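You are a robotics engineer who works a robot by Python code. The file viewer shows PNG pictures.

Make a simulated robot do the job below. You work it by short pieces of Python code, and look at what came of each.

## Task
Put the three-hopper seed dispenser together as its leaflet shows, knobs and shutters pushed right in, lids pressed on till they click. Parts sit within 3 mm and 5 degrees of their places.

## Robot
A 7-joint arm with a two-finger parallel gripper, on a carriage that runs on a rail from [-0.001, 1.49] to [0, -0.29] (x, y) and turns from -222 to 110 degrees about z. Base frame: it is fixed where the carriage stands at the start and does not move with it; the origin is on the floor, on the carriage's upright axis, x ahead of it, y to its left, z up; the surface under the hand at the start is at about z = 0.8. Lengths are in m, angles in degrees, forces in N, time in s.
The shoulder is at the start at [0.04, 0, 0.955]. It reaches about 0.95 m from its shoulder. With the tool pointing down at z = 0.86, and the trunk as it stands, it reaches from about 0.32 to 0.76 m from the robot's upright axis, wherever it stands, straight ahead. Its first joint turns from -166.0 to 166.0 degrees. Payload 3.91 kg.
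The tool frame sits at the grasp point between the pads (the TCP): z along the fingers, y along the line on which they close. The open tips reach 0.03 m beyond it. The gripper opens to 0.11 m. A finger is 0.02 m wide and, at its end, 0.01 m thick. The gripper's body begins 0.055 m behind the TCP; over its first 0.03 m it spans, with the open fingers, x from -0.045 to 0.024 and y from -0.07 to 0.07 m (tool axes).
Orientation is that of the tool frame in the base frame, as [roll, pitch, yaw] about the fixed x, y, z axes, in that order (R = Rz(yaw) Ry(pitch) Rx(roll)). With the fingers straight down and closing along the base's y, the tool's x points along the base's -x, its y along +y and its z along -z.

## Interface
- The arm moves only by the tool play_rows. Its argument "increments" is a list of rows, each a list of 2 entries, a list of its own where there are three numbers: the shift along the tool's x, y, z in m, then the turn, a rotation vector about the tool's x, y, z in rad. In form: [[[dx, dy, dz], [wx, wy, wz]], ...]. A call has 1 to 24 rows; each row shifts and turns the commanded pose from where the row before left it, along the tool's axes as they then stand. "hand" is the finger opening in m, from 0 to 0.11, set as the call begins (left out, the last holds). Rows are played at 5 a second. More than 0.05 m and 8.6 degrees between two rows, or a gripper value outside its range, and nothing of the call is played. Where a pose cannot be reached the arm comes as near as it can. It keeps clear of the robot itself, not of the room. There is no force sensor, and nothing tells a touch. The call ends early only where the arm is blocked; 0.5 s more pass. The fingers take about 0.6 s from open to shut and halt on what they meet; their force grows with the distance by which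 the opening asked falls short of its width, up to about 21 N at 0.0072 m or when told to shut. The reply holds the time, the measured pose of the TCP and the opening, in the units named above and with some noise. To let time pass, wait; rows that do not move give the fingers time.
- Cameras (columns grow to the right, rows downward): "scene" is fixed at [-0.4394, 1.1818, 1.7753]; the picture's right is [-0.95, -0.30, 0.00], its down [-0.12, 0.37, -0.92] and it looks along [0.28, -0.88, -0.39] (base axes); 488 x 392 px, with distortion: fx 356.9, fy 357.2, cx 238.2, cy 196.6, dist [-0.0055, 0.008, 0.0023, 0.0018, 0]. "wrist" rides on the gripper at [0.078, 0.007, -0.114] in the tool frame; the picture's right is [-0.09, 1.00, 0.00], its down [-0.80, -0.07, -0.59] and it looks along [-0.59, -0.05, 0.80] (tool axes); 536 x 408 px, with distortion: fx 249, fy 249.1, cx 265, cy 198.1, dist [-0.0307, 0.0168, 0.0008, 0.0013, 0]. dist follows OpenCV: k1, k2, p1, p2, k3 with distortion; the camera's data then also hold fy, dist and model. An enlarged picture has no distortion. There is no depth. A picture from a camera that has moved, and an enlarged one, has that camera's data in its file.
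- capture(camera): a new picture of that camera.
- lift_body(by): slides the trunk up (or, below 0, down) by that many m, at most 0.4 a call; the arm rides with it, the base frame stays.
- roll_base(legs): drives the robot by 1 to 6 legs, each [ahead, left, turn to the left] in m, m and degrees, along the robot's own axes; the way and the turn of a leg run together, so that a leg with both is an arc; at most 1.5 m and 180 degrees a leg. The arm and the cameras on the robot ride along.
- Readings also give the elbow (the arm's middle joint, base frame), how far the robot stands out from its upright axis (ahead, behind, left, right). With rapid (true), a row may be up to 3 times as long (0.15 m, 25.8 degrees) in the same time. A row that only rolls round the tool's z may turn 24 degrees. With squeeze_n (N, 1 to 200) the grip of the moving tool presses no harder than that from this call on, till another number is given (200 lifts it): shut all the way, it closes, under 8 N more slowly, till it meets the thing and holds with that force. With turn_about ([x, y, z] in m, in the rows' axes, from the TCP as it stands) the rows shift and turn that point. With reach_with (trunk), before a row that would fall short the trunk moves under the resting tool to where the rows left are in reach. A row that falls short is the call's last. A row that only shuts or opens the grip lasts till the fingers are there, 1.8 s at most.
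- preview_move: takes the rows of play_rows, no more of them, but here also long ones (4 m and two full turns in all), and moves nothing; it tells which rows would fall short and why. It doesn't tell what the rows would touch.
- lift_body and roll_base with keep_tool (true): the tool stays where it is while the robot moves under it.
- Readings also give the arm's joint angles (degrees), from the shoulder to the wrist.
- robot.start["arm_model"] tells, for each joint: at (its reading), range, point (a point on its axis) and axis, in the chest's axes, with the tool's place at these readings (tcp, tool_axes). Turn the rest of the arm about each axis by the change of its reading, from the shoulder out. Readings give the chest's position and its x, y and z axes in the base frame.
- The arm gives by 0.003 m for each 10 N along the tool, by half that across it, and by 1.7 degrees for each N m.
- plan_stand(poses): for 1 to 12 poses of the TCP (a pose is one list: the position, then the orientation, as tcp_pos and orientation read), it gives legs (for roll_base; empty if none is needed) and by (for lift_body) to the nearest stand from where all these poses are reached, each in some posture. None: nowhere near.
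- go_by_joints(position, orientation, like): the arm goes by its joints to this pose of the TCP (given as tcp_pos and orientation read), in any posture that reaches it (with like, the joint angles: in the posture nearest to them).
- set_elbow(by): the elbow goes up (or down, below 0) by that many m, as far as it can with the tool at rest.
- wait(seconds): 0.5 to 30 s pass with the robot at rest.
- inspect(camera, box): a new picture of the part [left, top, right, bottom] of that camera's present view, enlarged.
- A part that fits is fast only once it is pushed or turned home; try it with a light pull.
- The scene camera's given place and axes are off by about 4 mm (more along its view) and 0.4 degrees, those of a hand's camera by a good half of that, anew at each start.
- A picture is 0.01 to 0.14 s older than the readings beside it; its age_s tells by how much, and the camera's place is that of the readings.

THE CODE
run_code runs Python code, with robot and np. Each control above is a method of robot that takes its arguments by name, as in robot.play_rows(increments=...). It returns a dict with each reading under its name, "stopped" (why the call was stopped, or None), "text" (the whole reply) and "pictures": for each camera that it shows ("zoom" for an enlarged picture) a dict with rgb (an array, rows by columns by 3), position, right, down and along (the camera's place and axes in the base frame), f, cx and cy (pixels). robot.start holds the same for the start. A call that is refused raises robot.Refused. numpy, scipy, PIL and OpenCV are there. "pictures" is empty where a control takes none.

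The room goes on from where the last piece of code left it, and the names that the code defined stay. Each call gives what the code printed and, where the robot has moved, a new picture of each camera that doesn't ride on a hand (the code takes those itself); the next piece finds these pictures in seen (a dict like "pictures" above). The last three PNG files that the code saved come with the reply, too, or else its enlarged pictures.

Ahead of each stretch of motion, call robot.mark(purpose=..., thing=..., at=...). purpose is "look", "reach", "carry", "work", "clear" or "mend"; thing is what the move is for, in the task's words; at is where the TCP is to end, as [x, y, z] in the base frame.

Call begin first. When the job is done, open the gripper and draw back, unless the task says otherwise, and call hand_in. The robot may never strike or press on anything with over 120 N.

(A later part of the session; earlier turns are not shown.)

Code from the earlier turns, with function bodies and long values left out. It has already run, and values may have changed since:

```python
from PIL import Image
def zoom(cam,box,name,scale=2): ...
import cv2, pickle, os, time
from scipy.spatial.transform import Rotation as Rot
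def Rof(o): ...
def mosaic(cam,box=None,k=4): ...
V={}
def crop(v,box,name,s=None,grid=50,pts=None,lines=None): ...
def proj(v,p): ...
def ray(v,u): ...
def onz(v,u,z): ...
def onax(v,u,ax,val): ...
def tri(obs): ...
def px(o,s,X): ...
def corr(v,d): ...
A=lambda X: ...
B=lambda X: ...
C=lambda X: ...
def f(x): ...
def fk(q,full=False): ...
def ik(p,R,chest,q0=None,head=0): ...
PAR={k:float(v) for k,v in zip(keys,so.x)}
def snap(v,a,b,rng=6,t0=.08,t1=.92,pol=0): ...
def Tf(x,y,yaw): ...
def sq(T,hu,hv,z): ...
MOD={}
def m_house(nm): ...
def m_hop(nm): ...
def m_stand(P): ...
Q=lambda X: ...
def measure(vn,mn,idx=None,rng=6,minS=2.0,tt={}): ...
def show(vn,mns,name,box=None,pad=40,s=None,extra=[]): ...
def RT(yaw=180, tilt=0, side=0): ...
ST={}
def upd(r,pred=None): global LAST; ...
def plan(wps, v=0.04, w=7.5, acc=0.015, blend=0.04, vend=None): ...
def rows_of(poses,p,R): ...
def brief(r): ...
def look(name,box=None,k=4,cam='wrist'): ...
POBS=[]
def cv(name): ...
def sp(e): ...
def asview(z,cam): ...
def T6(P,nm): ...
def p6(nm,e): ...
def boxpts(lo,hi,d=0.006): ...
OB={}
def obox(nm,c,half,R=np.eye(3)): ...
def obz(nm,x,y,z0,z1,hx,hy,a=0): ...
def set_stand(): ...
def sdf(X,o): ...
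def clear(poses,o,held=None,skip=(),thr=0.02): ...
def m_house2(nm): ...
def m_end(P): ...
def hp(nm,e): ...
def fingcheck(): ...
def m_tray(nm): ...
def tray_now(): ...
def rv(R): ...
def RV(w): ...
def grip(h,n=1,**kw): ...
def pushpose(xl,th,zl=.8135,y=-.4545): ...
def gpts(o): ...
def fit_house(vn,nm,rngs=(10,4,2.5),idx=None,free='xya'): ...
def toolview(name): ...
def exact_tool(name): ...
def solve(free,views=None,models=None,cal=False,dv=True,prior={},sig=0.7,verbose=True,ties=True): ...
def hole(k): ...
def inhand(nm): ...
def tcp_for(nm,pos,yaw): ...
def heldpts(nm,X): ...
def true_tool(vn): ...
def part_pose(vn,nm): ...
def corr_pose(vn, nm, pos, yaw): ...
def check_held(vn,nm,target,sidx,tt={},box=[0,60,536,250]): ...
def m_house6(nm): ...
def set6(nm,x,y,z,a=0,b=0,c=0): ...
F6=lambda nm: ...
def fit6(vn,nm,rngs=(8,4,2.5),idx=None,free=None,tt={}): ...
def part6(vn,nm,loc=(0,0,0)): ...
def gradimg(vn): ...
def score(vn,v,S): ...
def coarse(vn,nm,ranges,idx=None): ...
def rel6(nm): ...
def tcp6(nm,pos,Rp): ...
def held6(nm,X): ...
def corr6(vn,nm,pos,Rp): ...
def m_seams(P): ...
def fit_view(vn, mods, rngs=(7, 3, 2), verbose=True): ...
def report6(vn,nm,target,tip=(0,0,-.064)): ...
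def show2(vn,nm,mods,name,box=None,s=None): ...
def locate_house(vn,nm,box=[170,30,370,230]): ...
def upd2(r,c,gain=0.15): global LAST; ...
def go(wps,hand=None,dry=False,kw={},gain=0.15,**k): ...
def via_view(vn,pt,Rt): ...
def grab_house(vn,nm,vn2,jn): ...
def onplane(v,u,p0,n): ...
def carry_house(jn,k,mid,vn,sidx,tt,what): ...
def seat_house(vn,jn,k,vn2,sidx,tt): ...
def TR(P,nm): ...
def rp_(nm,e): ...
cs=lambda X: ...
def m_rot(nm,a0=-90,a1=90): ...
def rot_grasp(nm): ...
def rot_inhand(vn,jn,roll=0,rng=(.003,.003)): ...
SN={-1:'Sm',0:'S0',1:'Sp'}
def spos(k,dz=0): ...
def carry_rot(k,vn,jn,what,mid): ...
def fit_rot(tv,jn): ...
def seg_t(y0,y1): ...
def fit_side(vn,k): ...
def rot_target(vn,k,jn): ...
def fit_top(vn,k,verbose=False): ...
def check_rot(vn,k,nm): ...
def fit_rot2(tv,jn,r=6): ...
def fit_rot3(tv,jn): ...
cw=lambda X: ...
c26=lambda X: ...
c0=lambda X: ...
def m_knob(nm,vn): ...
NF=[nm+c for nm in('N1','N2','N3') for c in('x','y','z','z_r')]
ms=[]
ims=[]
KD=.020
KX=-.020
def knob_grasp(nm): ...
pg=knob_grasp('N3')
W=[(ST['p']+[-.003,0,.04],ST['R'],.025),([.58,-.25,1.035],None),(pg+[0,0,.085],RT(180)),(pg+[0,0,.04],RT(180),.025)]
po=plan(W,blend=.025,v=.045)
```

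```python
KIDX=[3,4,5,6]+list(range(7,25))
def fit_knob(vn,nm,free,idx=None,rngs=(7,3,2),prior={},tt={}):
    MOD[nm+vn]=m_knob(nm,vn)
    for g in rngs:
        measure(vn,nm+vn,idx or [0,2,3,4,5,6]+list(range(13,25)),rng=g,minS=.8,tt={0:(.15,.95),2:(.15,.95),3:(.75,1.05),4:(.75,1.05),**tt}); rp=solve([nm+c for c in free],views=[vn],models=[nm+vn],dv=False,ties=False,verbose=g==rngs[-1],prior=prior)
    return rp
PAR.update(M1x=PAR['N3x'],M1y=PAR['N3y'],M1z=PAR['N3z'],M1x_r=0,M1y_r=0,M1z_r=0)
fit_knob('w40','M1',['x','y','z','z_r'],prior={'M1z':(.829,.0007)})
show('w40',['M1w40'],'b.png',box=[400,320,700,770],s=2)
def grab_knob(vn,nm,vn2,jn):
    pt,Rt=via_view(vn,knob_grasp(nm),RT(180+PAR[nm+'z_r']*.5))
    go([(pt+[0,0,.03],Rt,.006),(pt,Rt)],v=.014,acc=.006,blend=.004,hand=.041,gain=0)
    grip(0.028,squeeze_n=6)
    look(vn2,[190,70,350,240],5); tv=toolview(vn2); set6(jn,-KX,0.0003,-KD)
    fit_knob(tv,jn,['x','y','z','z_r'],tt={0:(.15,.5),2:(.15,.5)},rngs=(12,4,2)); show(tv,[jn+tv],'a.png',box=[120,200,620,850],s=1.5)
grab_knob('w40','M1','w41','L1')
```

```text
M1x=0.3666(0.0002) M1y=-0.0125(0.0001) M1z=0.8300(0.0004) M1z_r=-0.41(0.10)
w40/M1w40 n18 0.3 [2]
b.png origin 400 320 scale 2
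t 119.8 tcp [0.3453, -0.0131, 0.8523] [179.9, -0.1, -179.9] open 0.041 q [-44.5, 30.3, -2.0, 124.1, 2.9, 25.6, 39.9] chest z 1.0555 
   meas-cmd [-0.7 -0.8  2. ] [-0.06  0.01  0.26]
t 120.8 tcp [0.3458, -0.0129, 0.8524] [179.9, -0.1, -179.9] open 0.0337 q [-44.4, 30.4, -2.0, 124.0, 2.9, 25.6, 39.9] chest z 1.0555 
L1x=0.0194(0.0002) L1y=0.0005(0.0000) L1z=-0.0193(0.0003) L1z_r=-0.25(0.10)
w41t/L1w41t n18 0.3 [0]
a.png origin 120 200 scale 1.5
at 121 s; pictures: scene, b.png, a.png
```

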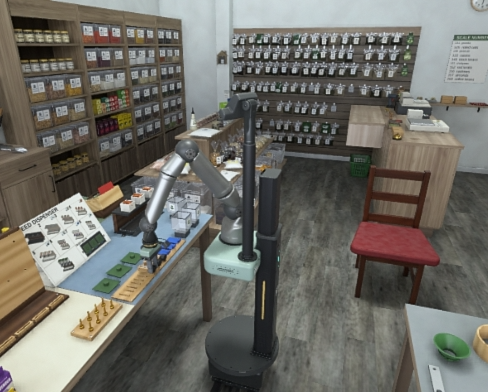

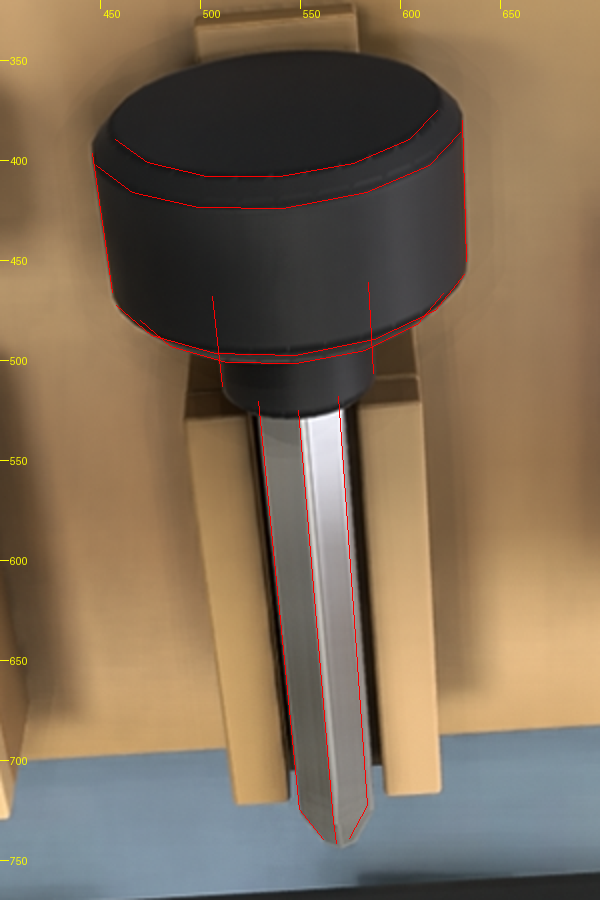

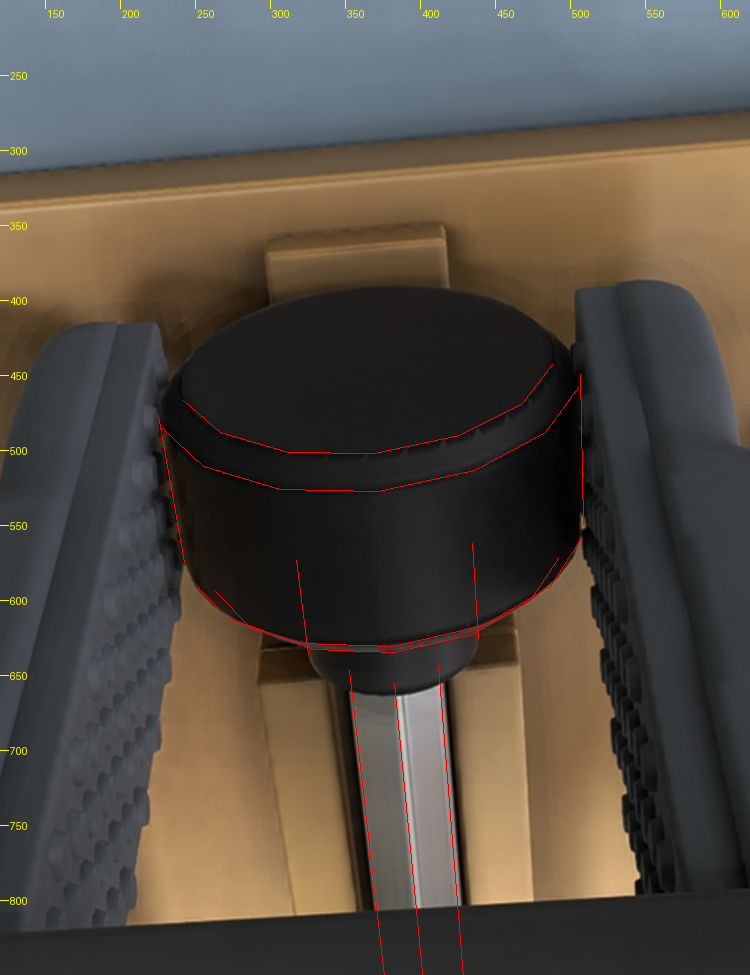

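```python
PAR['nHr']=.0170; fit_knob('w41t','L1',['x','y','z','z_r'],tt={0:(.15,.5),2:(.15,.5)},rngs=(3,2))
KP=np.array([[u,r*np.sin(a),r*np.cos(a)] for u,r in[(-.029,.017),(-.011,.017),(0,.0075),(.02,.0046),(.04,.0046),(.054,.0046),(.06,.002)] for a in np.linspace(0,6.28,12)])
def face(k): nm=SN[k]; return Tf(PAR[nm+'x'],PAR[nm+'y'],PAR[nm+'a'])(-.028,0,PAR[nm+'z']-.0135)
def knob_tcp(jn,k,roll=0):
    Rp=Rof([0,0,PAR[SN[k]+'a']])@Rof([-roll,0,0]); return tcp6(jn,face(k),Rp)
def carry_knob(jn,k,nm,what,mid):
    OB.pop(nm); OB.pop(nm+'s')
    pt,Rt=knob_tcp(jn,k); robot.mark(purpose='carry',thing=what,at=pt.round(4).tolist())
    W=[(ST['p']+[0,0,.06],ST['R'],.02)]+mid+[(pt+[-.115,0,.006],Rt),(pt+[-.066,0,0],Rt,.018)]
    po=plan(W,blend=.03); clear(po,.034,held6(jn,KP)); go(W,blend=.03,kw=dict(squeeze_n=18))
carry_knob('L1',-1,'N3','first knob',[([.43,-.26,1.0],None)])
look('w42',[60,0,536,250],3); 
PAR.update(T2x=.6864,T2y=-.4539,T2z=.8205)
show('w42',['stand','T2','H3'],'a.png',box=[0,0,1428,750],s=.85)
V['s42']=mosaic('scene',[130,172,190,220],6)
```

```text
L1x=0.0199(0.0002) L1y=0.0004(0.0000) L1z=-0.0201(0.0003) L1z_r=-0.45(0.11)
w41t/L1w41t n18 0.5 
clear(22 rows): fing-N2 2@0, held-h-1 6@21, fing-N2s 12@0, held-table 16@0, held-N2 17@0
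t 125.6 tcp [0.5728, -0.5602, 0.9832] [179.9, -0.1, -179.5] open 0.0331 q [14.6, 39.1, -18.2, 81.4, 12.9, 61.6, -35.8] chest z 1.0544 
   meas-cmd [-0.1 -0.8  2.4] [ 0.1   0.1  -0.11]
a.png origin 0 0 scale 0.85
at 126 s; pictures: scene, a.png
```

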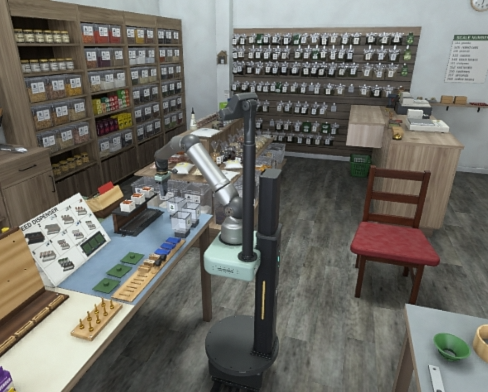

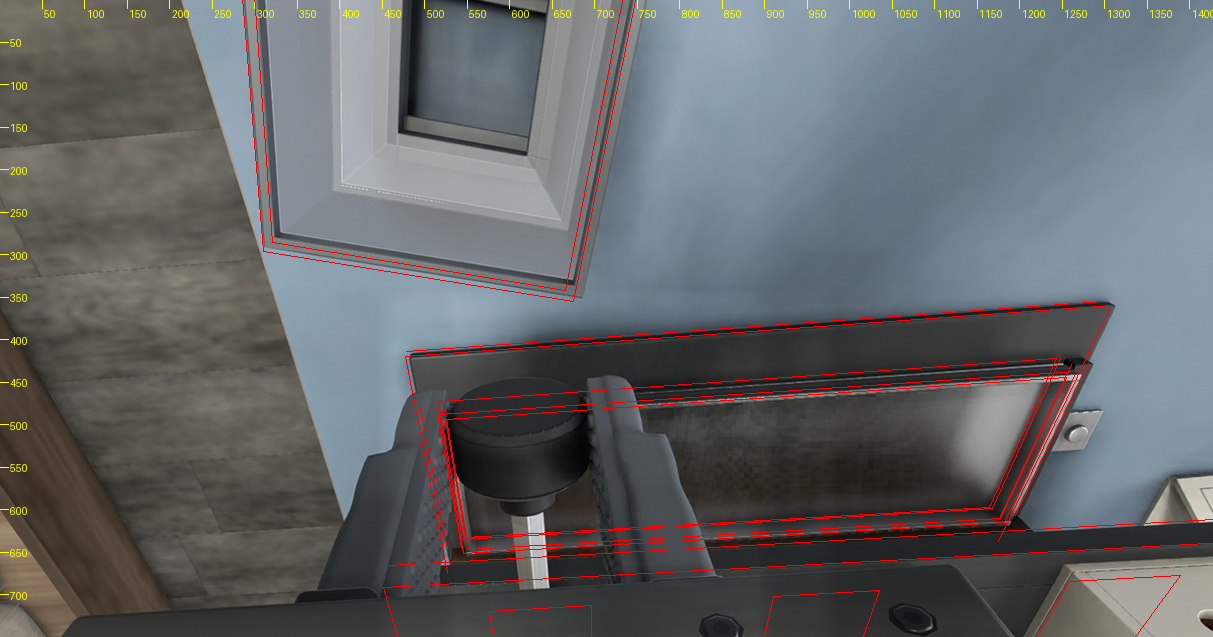

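```python
def knob_state(vn,jn,k):
    p,Rp=part6(vn,jn); tip,_=part6(vn,jn,(.06,0,0)); f=face(k)
    print('shoulder-face',((p-f)*1000).round(1),'tip-face',((tip-f)*1000).round(1),'ang',Rot.from_matrix(Rp).as_euler('xyz',degrees=True).round(2),'view-cmd',((true_tool(vn)[0]-ST['cp'])*1000).round(1))
    return p,Rp
def knob_lines(p,Rp):
    T=lambda u,r,a:p+Rp@[u,r*np.sin(np.radians(a)),r*np.cos(np.radians(a))]
    L=[(T(0,.0046,a),T(.054,.0046,a)) for a in(-60,120)]+[(T(.054,.0046,a),T(.06,.0017,a)) for a in(-60,120)]
    for u in(-.027,-.013): L+=[(T(u,.017,a),T(u,.017,a+20)) for a in range(0,360,20)]
    return L
def hole_lines(k):
    f=face(k); return [(f+[0,.006*np.sin(a),.006*np.cos(a)],f+[0,.006*np.sin(a+.4),.006*np.cos(a+.4)]) for a in np.arange(0,6.3,.4)]
def scene_knob(sn,vn,jn,k,name='b.png'):
    p,Rp=part6(vn,jn); c=proj(cv(sn),face(k)); L=knob_lines(p,Rp)+hole_lines(k)+MOD[SN[k]](PAR)[:4]
    box=[c[0]-60,c[1]-45,c[0]+125,c[1]+55]
    crop(cv(sn),box,'t.png',6,0,lines=L); a=np.array(Image.open('t.png')); crop(cv(sn),box,'t.png',6,0); b=np.array(Image.open('t.png')); os.remove('t.png')
    Image.fromarray(np.vstack([a,b])).resize((a.shape[1]*4//5,a.shape[0]*8//5)).save(name)
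print(fit_view('w42',{'stand':([16,27,17,18,12,26,20],{16:(.45,.98),27:(.45,.98),17:(.02,.15),18:(.85,.98),12:(.45,.62),26:(.45,.85),20:(.4,.9)})}))
tv=toolview('w42'); fit_knob(tv,'L1',['x','y','z','z_r'],tt={0:(.15,.5),2:(.15,.5)},rngs=(3,2))
knob_state('w42','L1',-1); scene_knob('s42','w42','L1',-1)
```

```text
w42/stand n7 0.4 
{('w42', 'stand'): {16: [0.0, -1.1], 27: [0.0, -0.1], 17: [0.4, 0.4], 18: [0.5, 0.5], 12: [-0.1, -0.1], 26: [0.4, 0.9], 20: [-0.4, -0.5]}}
L1x=0.0215(0.0003) L1y=0.0004(0.0001) L1z=-0.0224(0.0004) L1z_r=0.01(0.14)
w42t/L1w42t n18 0.3 [0]
shoulder-face [-63.5  -0.5  -0. ] tip-face [-3.5  0.  -0.1] ang [-0.02  0.03  0.56] view-cmd [ 0.9 -0.4  1.9]
at 126 s; pictures: b.png
```

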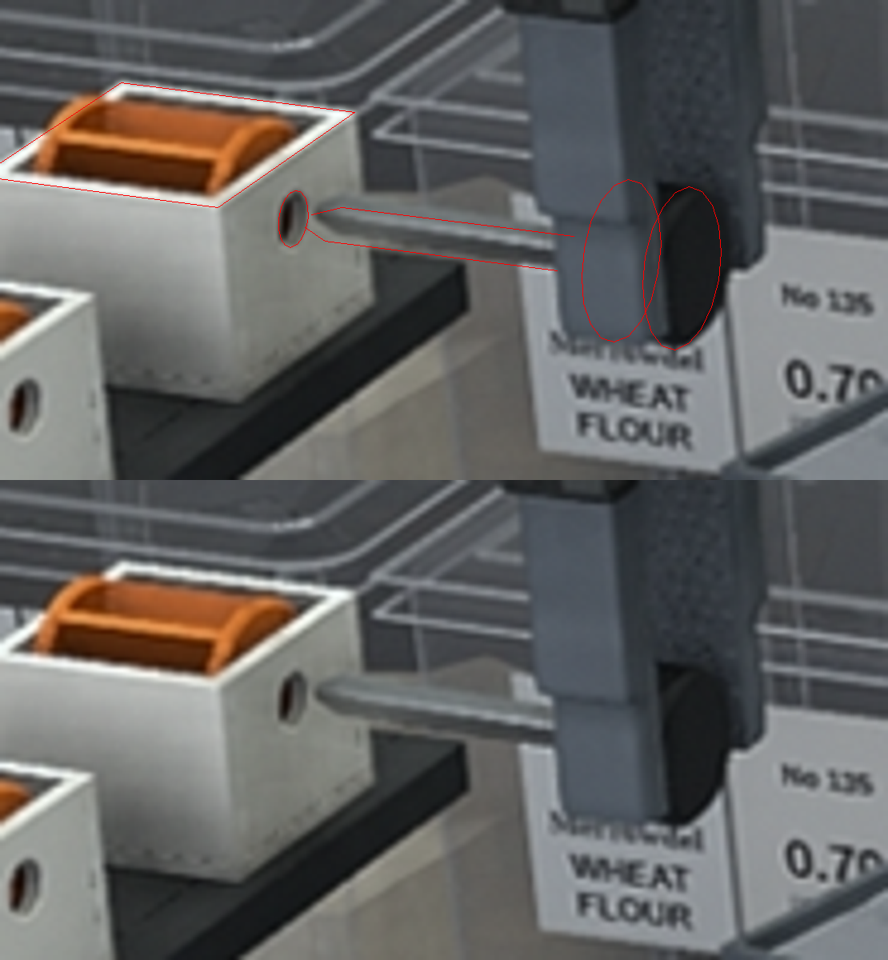

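```python
PAR.update(L1x=.0199,L1z=-.0201); fit_knob('w42t','L1',['x','y','z_r'],tt={0:(.15,.5),2:(.15,.5)},rngs=(3,2)); knob_state('w42','L1',-1)
pt,Rt=via_view('w42',*knob_tcp('L1',-1)); KT=(pt.copy(),Rt.copy())
robot.mark(purpose='work',thing='first knob: push it right in',at=pt.round(4).tolist())
go([(pt+[-.062,0,0],Rt),(pt+[-.028,0,0],Rt)],v=.008,acc=.005,blend=.001,gain=0)
look('w43',[130,70,400,245],4); V['s43']=mosaic('scene',[130,172,190,220],6)
def hv(k):
    nm=SN[k]; MOD[nm+'v']=m_house2(nm); return nm+'v'
tv=toolview('w43'); fit_knob(tv,'L1',['x','y','z_r'],tt={0:(.15,.5),2:(.15,.5)},rngs=(4,2))
knob_state('w43','L1',-1); scene_knob('s43','w43','L1',-1); show('w43',['shelf',hv(-1)],'a.png',box=[0,0,1080,700],s=1)
```

```text
L1x=0.0199(0.0001) L1y=0.0003(0.0001) L1z_r=-0.49(0.14)
w42t/L1w42t n18 0.4 
shoulder-face [-65.2  -0.7   2.2] tip-face [-5.2 -0.6  2.2] ang [-0.02  0.03  0.06] view-cmd [ 0.9 -0.4  1.9]
t 127.3 tcp [0.6091, -0.5586, 0.9796] [179.9, 0.0, -179.5] open 0.0331 q [14.6, 44.2, -17.5, 72.5, 13.3, 65.3, -33.6] chest z 1.0544 
   meas-cmd [-0.9  0.3  0.7] [ 0.06  0.01 -0.2 ]
L1x=0.0199(0.0000) L1y=0.0003(0.0000) L1z_r=-0.50(0.12)
w43t/L1w43t n18 0.5 
shoulder-face [-29.    0.7  -0.8] tip-face [31.   0.5 -0.8] ang [-0.08 -0.   -0.14] view-cmd [-0.2  0.3  1.1]
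a.png origin 0 0 scale 1
at 127 s; pictures: scene, b.png, a.png
```

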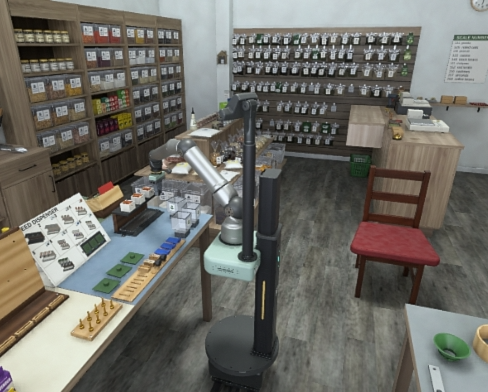

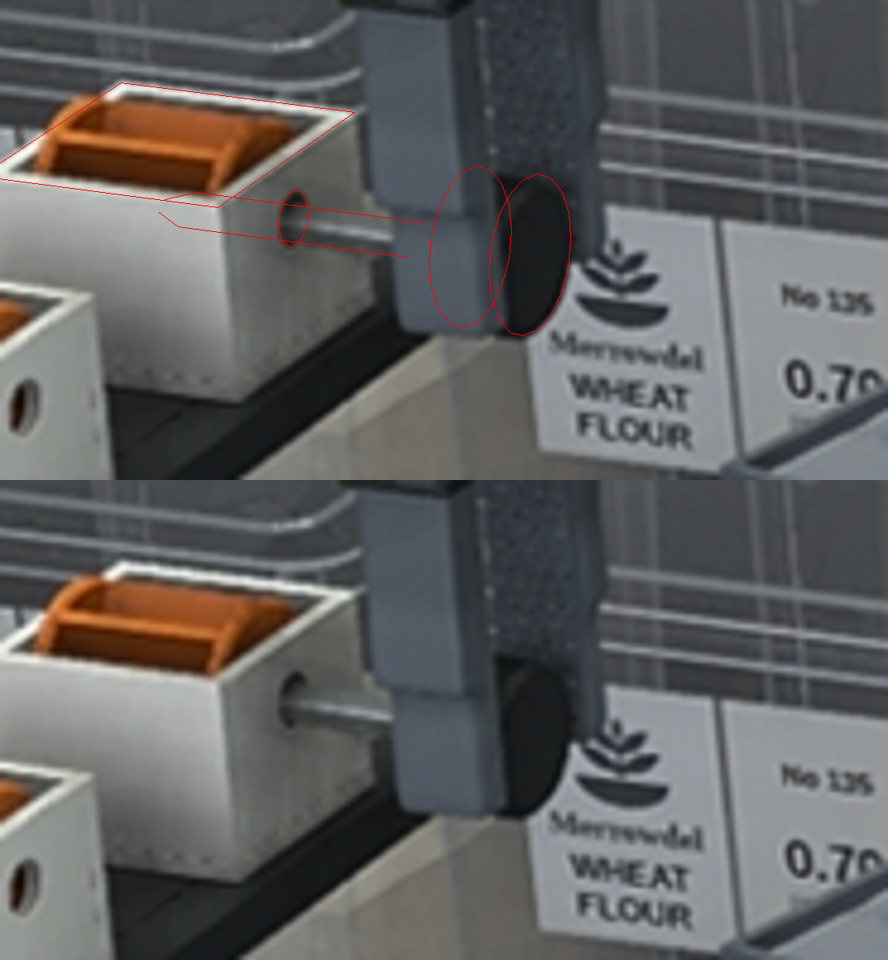

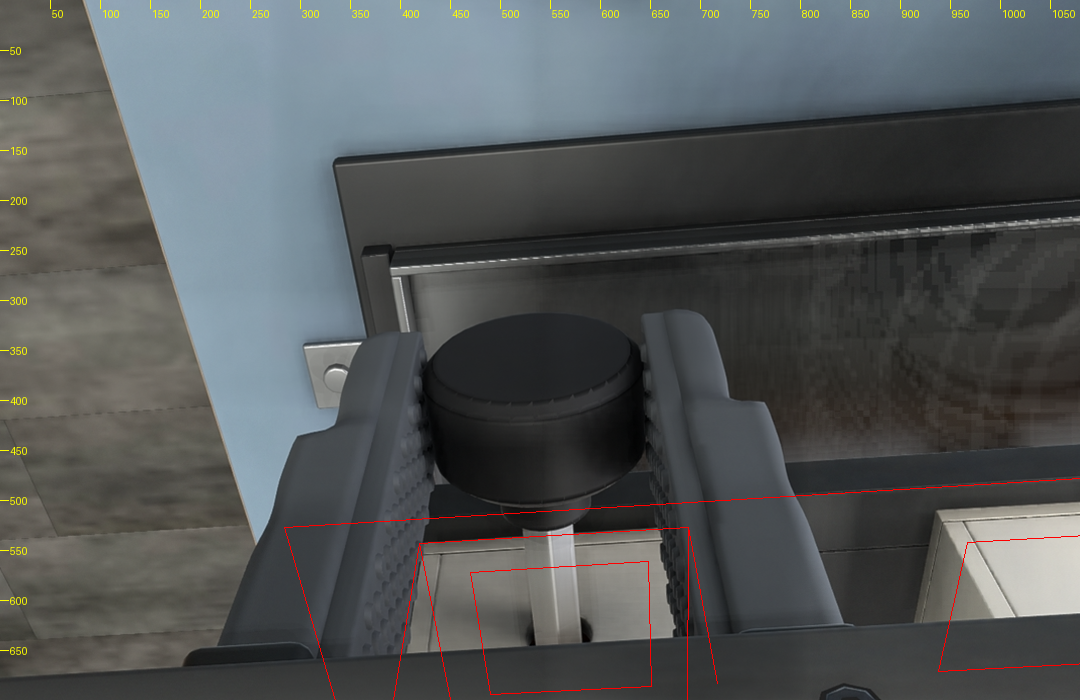

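```python
go([(KT[0]+[.002,0,.0003],KT[1])],v=.007,acc=.004,gain=0)
look('w44',[130,70,400,245],4); V['s44']=mosaic('scene',[130,172,190,220],6)
tv=toolview('w44'); fit_knob(tv,'L1',['x','y','z_r'],idx=[5,6]+list(range(7,25)),rngs=(8,4,2))
knob_state('w44','L1',-1); scene_knob('s44','w44','L1',-1); show('w44',['shelf','Sm'],'a.png',box=[250,200,850,700],s=1.8)
```

```text
t 128.9 tcp [0.6379, -0.5589, 0.9803] [179.8, -0.2, -179.5] open 0.0331 q [14.9, 48.6, -17.0, 64.0, 13.5, 69.4, -31.9] chest z 1.0524 
   meas-cmd [-2.1 -0.   1.1] [ 0.16  0.21 -0.2 ]
L1x=0.0199(0.0000) L1y=0.0004(0.0001) L1z_r=-0.38(0.20)
w44t/L1w44t n20 0.5 
shoulder-face [-0.5  1.  -0.1] tip-face [59.5  1.1 -0.2] ang [0.07 0.14 0.09] view-cmd [-1.6  0.6  1.6]
a.png origin 250 200 scale 1.8
at 129 s; pictures: scene, b.png, a.png
```

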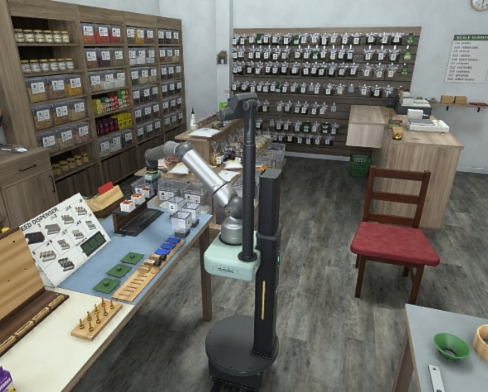

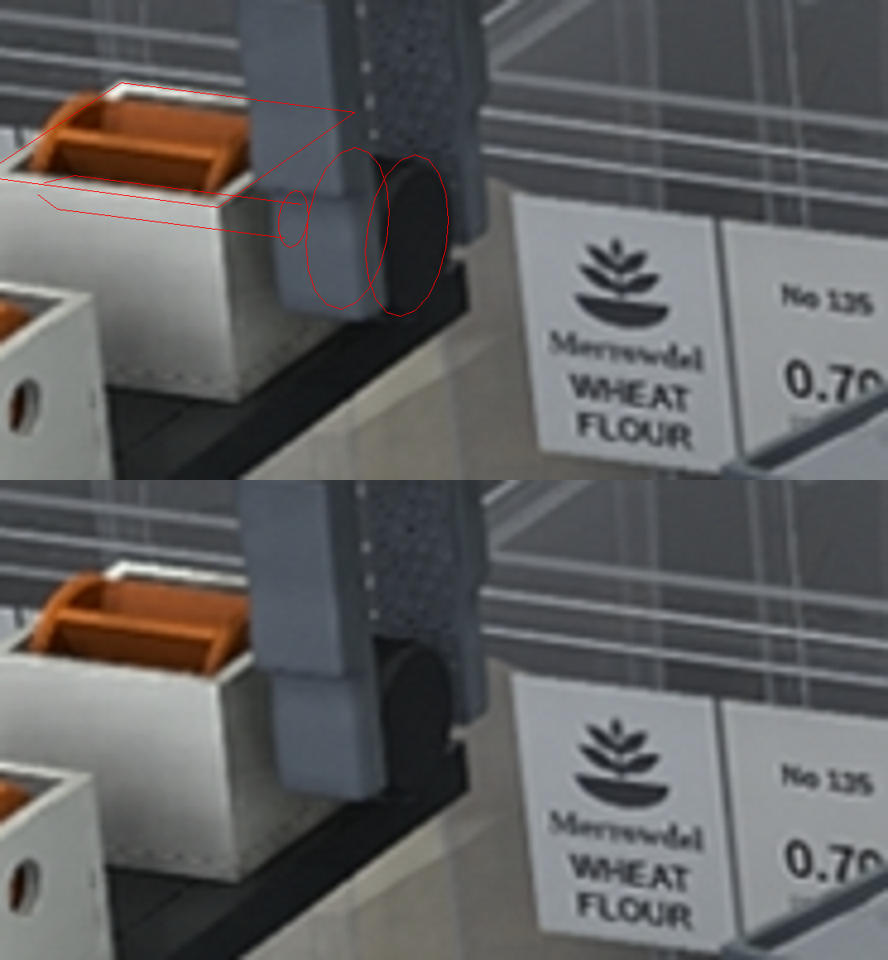

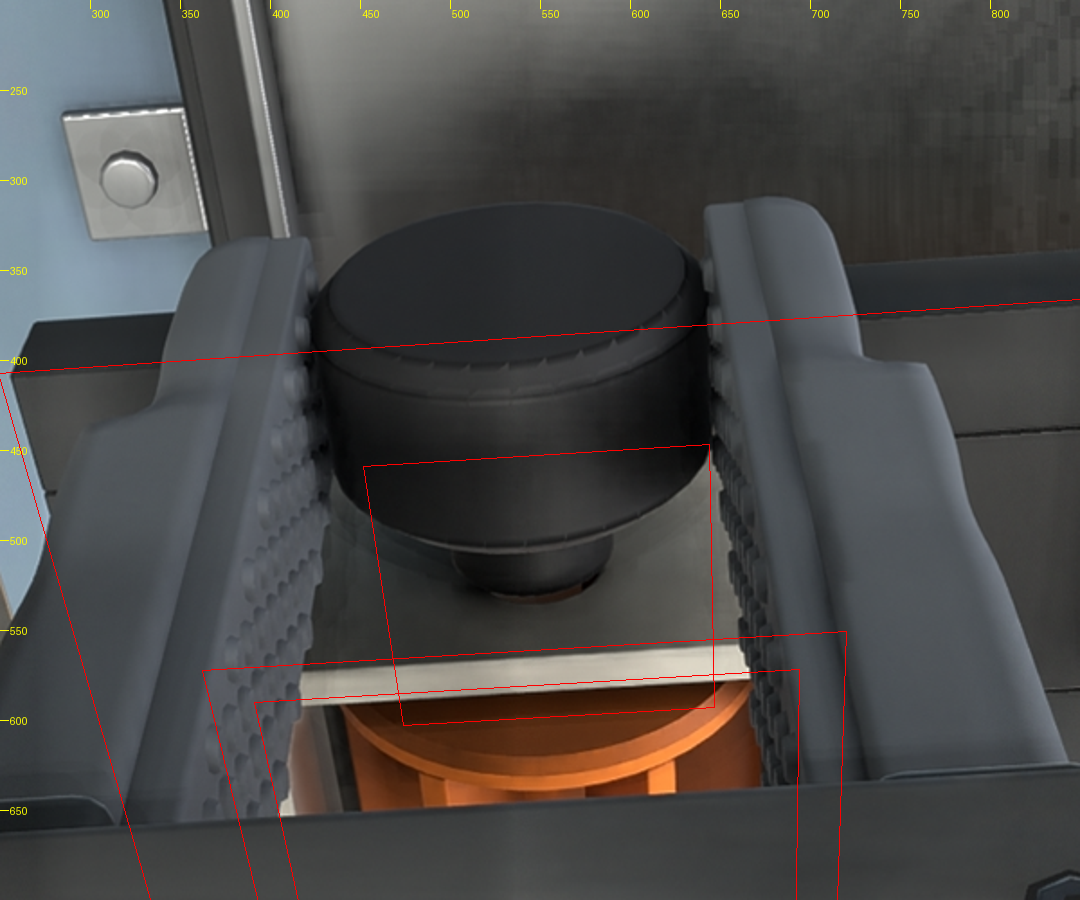

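```python
def hubshot():
    return robot.inspect(camera='wrist',box=[222,170,311,238])['pictures']['zoom']['rgb']
h0=hubshot()
go([(ST['p']+[.002,0,0],ST['R'])],v=.004,acc=.004,gain=0)
h1=hubshot()
Image.fromarray((255*(np.hstack([h0,h1])/255)**0.7).astype(np.uint8)).resize((1280,490)).save('a.png')
```

```text
t 129.4 tcp [0.6382, -0.5588, 0.9805] [179.9, -0.4, -179.5] open 0.0331 q [14.9, 48.8, -17.0, 63.6, 13.4, 69.8, -31.8] chest z 1.0524 
   meas-cmd [-3.8  0.1  1.3] [ 0.06  0.41 -0.2 ]
at 129 s; pictures: scene, a.png
```

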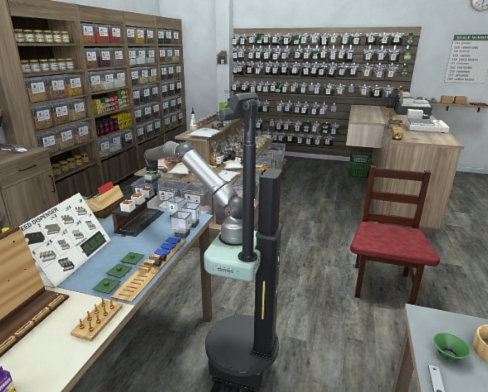

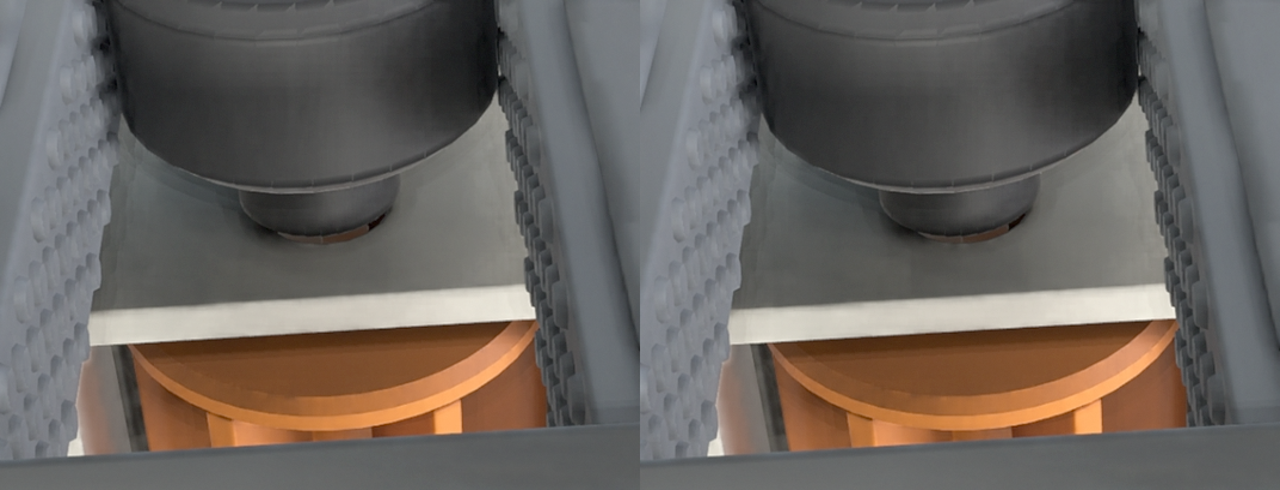

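```python
def fit_front(vn,k,verbose=False):
    nm=SN[k]; v0=k*PAR['p']; tb=lambda a,b:((a+PAR['bL'])/(2*PAR['bL']),(b+PAR['bL'])/(2*PAR['bL']))
    if k==-1: mods={'stand':([16,27,18,12,26,15],{16:tb(-.16,.02),27:tb(-.16,.02),18:(.55,.98),12:seg_t(-.055,.01),26:seg_t(-.055,.01),15:(.86,.99)})}
    if k==0: mods={'stand':([16,27,18,17,12,26],{16:tb(-.16,.16),27:tb(-.16,.16),18:(.6,.98),17:(.02,.4),12:seg_t(.045,.08),26:seg_t(.045,.14)})}
    if k==1: mods={'stand':([16,27,17,12,26,13],{16:tb(-.02,.16),27:tb(-.02,.16),17:(.02,.4),12:seg_t(.025,.058),26:seg_t(.025,.058),13:(.01,.12)})}
    mods[nm]=([0,4],{0:(.25,.75),4:(.22,.78)})
    return fit_view(vn,mods,rngs=(7,3,2),verbose=verbose)
look('w45',[100,0,460,245],3); rp=fit_front('w45',-1,True); print(rp); knob_state('w45','L1',-1)
show('w45',['stand','Sm'],'b.png',box=[0,0,1080,735],s=1)
go([(ST['p']+[-.006,0,0],ST['R'])],v=.004,acc=.004,gain=0)
h2=hubshot()
Image.fromarray((255*(np.hstack([h1,h2])/255)**0.7).astype(np.uint8)).resize((1280,490)).save('a.png')
```

```text
w45/stand n6 0.5 ; w45/Sm n2 0.2 
{('w45', 'stand'): {16: [-0.0, 0.2], 27: [-1.3, -1.1], 18: [-0.5, -0.5], 12: [0.5, 0.2], 26: [-0.5, -0.5], 15: [0.5, 0.5]}, ('w45', 'Sm'): {0: [0.5, 0.5], 4: [-0.0, -0.0]}}
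shoulder-face [-0.6 -0.1 -0.5] tip-face [59.4 -0.  -0.8] ang [0.09 0.3  0.09] view-cmd [-3.7 -0.6  1.2]
b.png origin 0 0 scale 1
t 130.4 tcp [0.6347, -0.5584, 0.981] [-180.0, 0.2, -179.4] open 0.0331 q [14.8, 47.9, -17.0, 65.3, 13.5, 68.5, -32.1] chest z 1.0524 
   meas-cmd [-1.3  0.5  1.8] [-0.04 -0.19 -0.1 ]
at 130 s; pictures: scene, b.png, a.png
```

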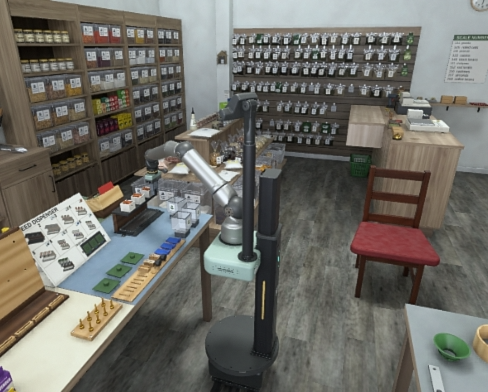

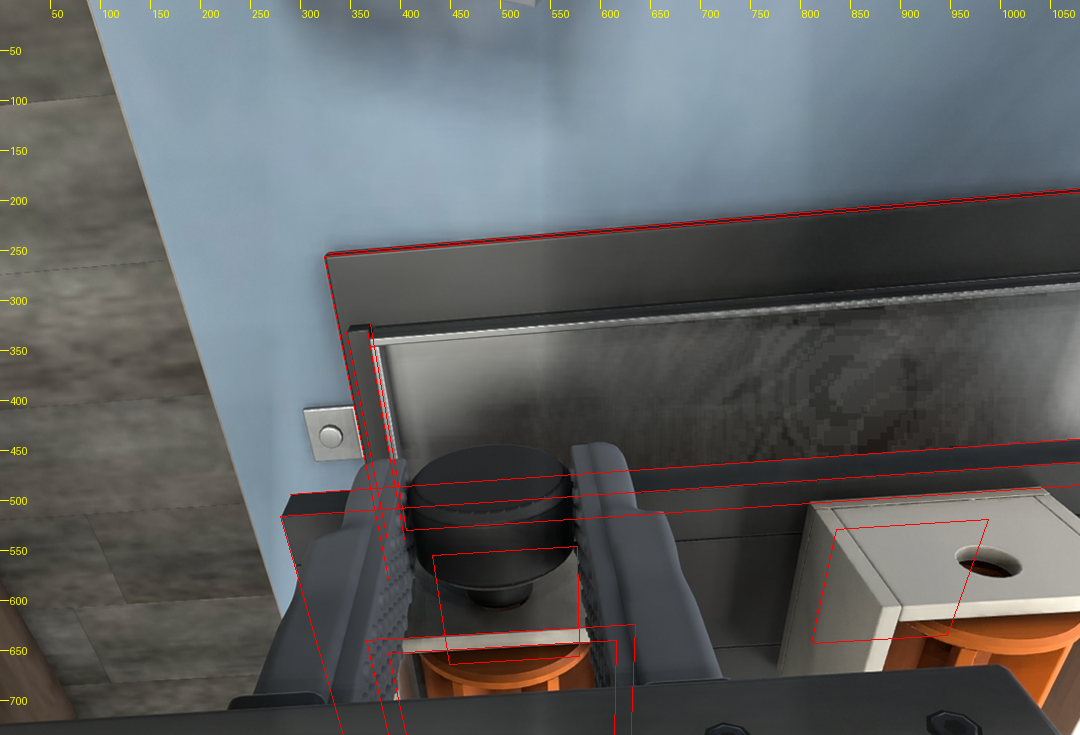

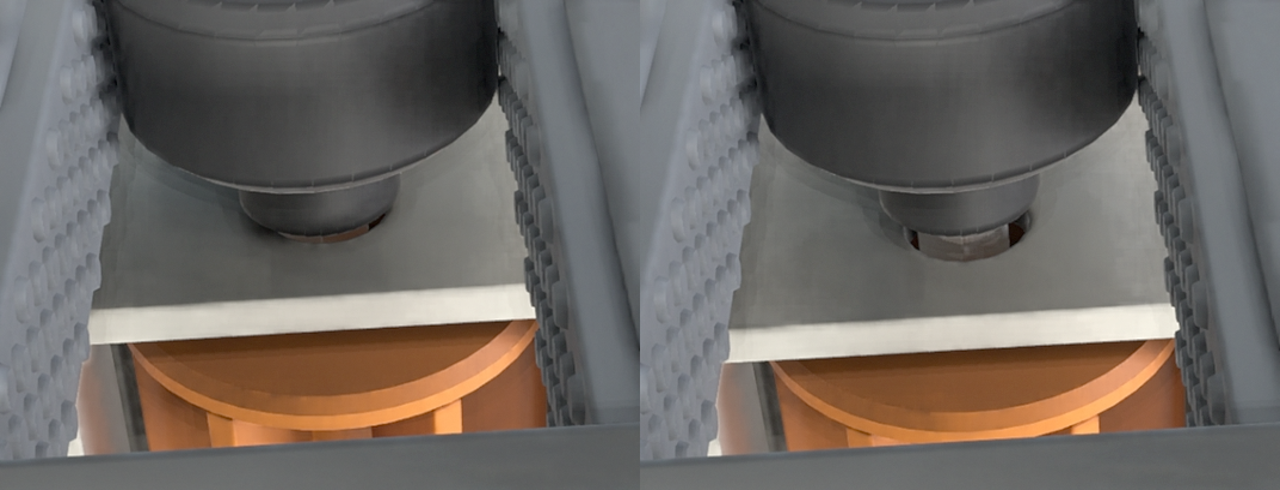

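```python
go([(ST['p']+[.0038,0,0],ST['R'])],v=.004,acc=.004,gain=0)
h3=hubshot()
robot.mark(purpose='clear',thing='first knob',at=(ST['p']+[0,0,.04]).round(4).tolist())
grip(0.043,squeeze_n=7)
h4=hubshot()
Image.fromarray((255*(np.hstack([h3,h4])/255)**0.7).astype(np.uint8)).resize((1280,490)).save('a.png')
```

```text
t 131.0 tcp [0.637, -0.5577, 0.9797] [-179.9, -0.1, -179.4] open 0.0331 q [14.9, 48.5, -16.9, 64.2, 13.5, 69.2, -31.9] chest z 1.0524 
   meas-cmd [-2.8  1.2  0.5] [-0.14  0.11 -0.1 ]
t 131.6 tcp [0.6392, -0.5586, 0.9783] [-179.9, -0.1, -179.4] open 0.0432 q [14.9, 48.6, -16.9, 64.3, 13.5, 69.0, -31.8] chest z 1.0523
at 132 s; pictures: scene, a.png
```

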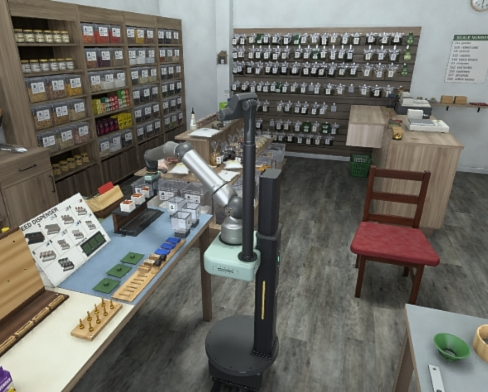

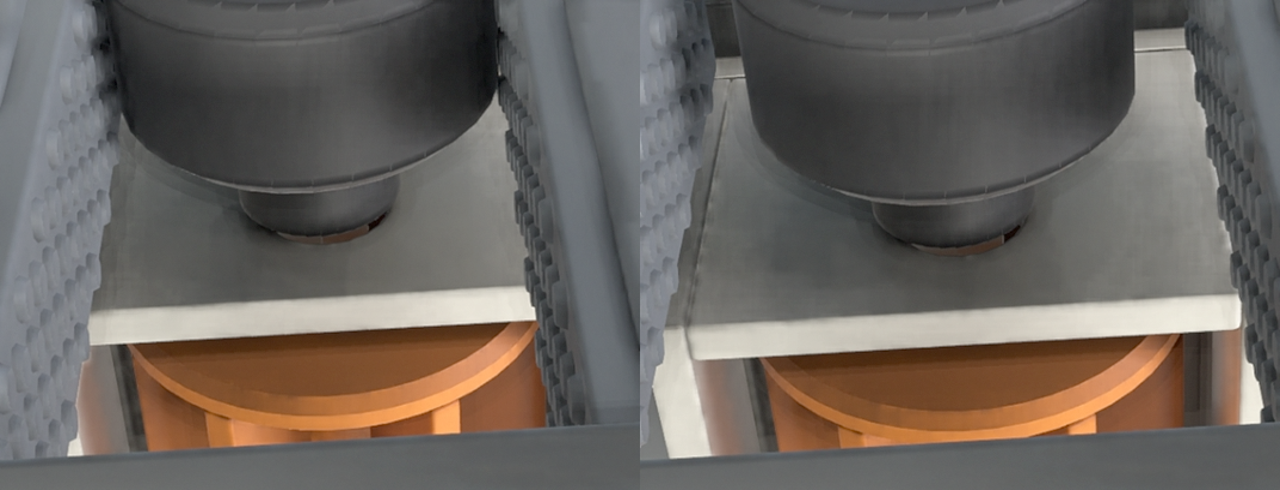

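```python
f=face(-1); obz('k-1',f[0]-.02,f[1],f[2]-.018,f[2]+.016,.009,.017)
def reach_knob(nm,vn,mn,what,hand=None):
    pg=knob_grasp(nm)+[.0005,.0003,.0005]; robot.mark(purpose='reach',thing=what,at=pg.round(4).tolist())
    W=[(ST['p']+[-.004,0,.05],ST['R'],.025),([.46,-.25,1.01],None),(pg+[0,0,.085],RT(180)),(pg+[0,0,.038],RT(180),.025)]
    po=plan(W,blend=.025,v=.045); clear(po,.041); go(W,blend=.025,v=.045,hand=hand)
    look(vn,[190,70,350,240],5); set6(mn,PAR[nm+'x']+.0005,PAR[nm+'y']+.0003,.8297)
    MOD[mn+vn]=m_knob(mn,vn); coarse(vn,mn+vn,{mn+'x':(.003,.0004),mn+'y':(.003,.0004)},idx=[0,2,5,6]+list(range(7,25)))
    fit_knob(vn,mn,['x','y','z_r'],rngs=(4,2)); show(vn,[mn+vn],'b.png',box=[0,150,800,850],s=1.2); print('view-cmd',(true_tool(vn)[0]-ST['cp'])*1000)
reach_knob('N2','w46','M2','second knob',hand=.040)
```

```text
clear(19 rows): fing-k-1 3@0, fing-h-1 8@0, fing-N1 12@18, fing-N2 12@18
t 135.9 tcp [0.3459, -0.062, 0.8885] [-179.9, 0.0, 180.0] open 0.0401 q [-43.2, 22.5, -6.5, 129.2, 4.9, 28.6, 32.8] chest z 1.0523 
   meas-cmd [-0.4  0.8  1. ] [-0.1  0.   0. ]
M2x=0.3659(0.0000) M2y=-0.0633(0.0000) M2z_r=-0.34(0.07)
w46/M2w46 n18 0.4 
b.png origin 0 150 scale 1.2
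view-cmd [ 0.2636  0.8239 -0.0122]
at 136 s; pictures: scene, b.png
```

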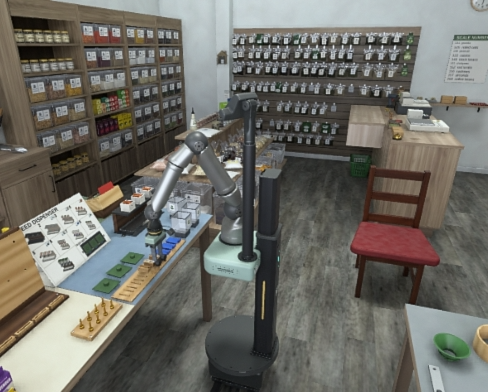

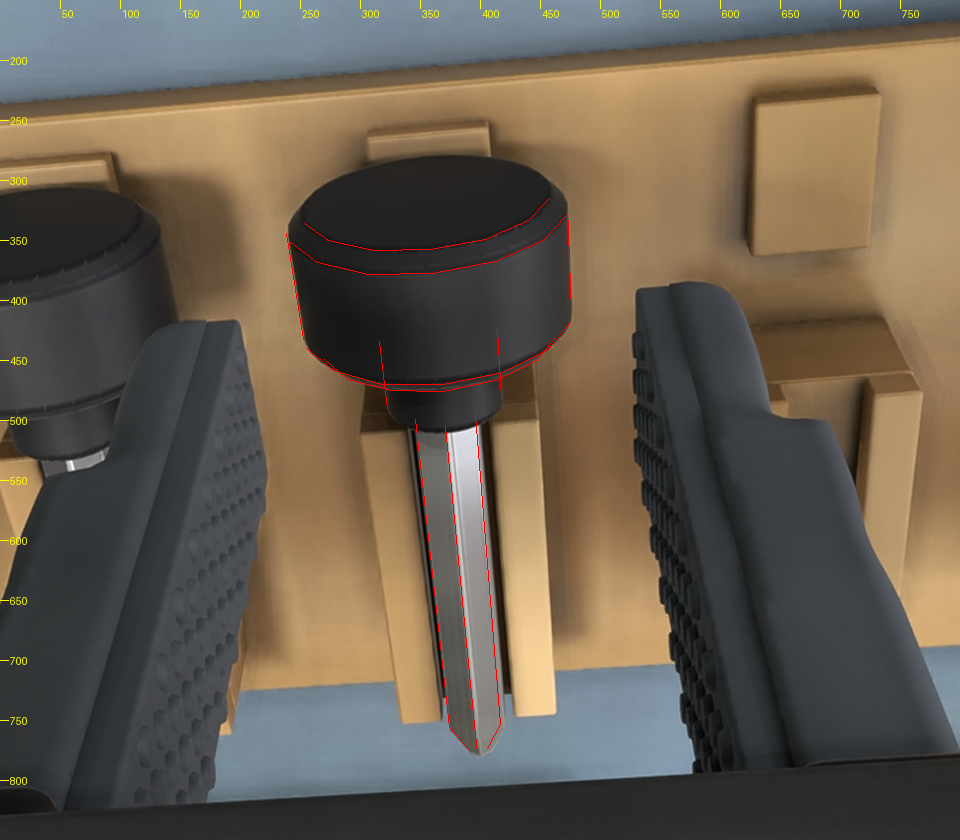

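```python
def grab_knob(vn,nm,vn2,jn):
    pt,Rt=via_view(vn,knob_grasp(nm),RT(180+PAR[nm+'z_r']*.3))
    go([(pt+[0,0,.03],Rt),(pt,Rt)],v=.016,acc=.007,blend=.004,gain=0)
    grip(0.028,squeeze_n=6)
    look(vn2,[190,70,350,240],5); tv=toolview(vn2); set6(jn,-KX,0.0003,-KD)
    fit_knob(tv,jn,['x','y','z','z_r'],tt={0:(.15,.5),2:(.15,.5)},rngs=(12,4,2),prior={jn+'z':(-KD,.0007),jn+'x':(-KX,.0007)}); show(tv,[jn+tv],'c.png',box=[120,300,620,850],s=1.2)
    assert abs(ST['open']-.0337)<.001 and abs(PAR[jn+'x']+KX)<.003
grab_knob('w46','M2','w47','L2')
carry_knob('L2',0,'N2','second knob',[([.43,-.24,1.0],None)])
def pre_insert(vn,sn,jn,k):
    look(vn,[0,60,536,250],3); V[sn]=mosaic('scene',{-1:[130,172,190,220],0:[120,178,180,226],1:[110,184,170,232]}[k],6)
    v0=k*PAR['p']; tb=lambda a,b:((a+PAR['bL'])/(2*PAR['bL']),(b+PAR['bL'])/(2*PAR['bL']))
    if k==0: tt={16:tb(.07,.16),27:tb(.07,.16),17:(.02,.15),18:(.85,.98),12:seg_t(.06,.15),26:seg_t(.06,.15),20:(.1,.9),22:(.1,.9)}; idx=[16,27,17,18,12,26,20,22]
    else: tt={16:tb(-.16,.02),27:tb(-.16,.02),17:(.02,.1),18:(.85,.98),12:seg_t(-.04,.05),26:seg_t(-.04,.05),22:(.1,.9)}; idx=[16,27,17,18,12,26,22]
    print(fit_view(vn,{'stand':(idx,tt)}))
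    tv=toolview(vn); fit_knob(tv,jn,['x','y','z_r'],tt={0:(.15,.5),2:(.15,.5)},rngs=(3,2))
    knob_state(vn,jn,k); scene_knob(sn,vn,jn,k); show(vn,['stand'],'a.png',box=[0,0,1608,570],s=.75)
pre_insert('w48','s48','L2',0)
```

```text
t 137.4 tcp [0.3457, -0.065, 0.8503] [-179.9, 0.0, -179.9] open 0.0401 q [-41.9, 27.8, -5.2, 129.9, 6.1, 22.6, 31.5] chest z 1.0542 
   meas-cmd [ 0.  -0.9  0.6] [-0.15 -0.02  0.09]
t 138.1 tcp [0.3464, -0.0642, 0.8512] [179.9, -0.1, 179.9] open 0.0333 q [-41.1, 27.7, -4.7, 130.0, 6.5, 22.4, 30.9] chest z 1.0542 
L2x=0.0200(0.0002) L2y=0.0004(0.0000) L2z=-0.0195(0.0003) L2z_r=0.07(0.08)
w47t/L2w47t n18 0.4 
c.png origin 120 300 scale 1.2
clear(19 rows): fing-N1 1@0, held-h0 6@18, fing-N1s 10@0, held-N1 15@0, held-table 16@0
t 142.3 tcp [0.5703, -0.4546, 0.9795] [179.9, -0.2, 179.8] open 0.0331 q [3.2, 33.8, -19.2, 91.5, 12.8, 57.1, -26.4] chest z 1.0538 
   meas-cmd [-1.7 -0.2 -0.7] [ 0.1   0.2  -0.14]

w48/stand n8 0.3 
{('w48', 'stand'): {16: [-0.2, -0.5], 27: [0.3, 0.3], 17: [0.3, 0.3], 18: [0.5, 0.5], 12: [-0.3, 0.2], 26: [0.5, 1.5], 20: [-0.2, 0.3], 22: [-0.0, -0.0]}}
L2x=0.0200(0.0000) L2y=0.0004(0.0001) L2z_r=0.11(0.15)
w48t/L2w48t n18 0.5 
shoulder-face [-65.9  -0.6   0.1] tip-face [-5.9 -0.7 -0.1] ang [ 0.23  0.15 -0.11] view-cmd [ 0.4 -0.6  0.2]
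a.png origin 0 0 scale 0.75
at 142 s; pictures: scene, c.png, b.png, a.png
```

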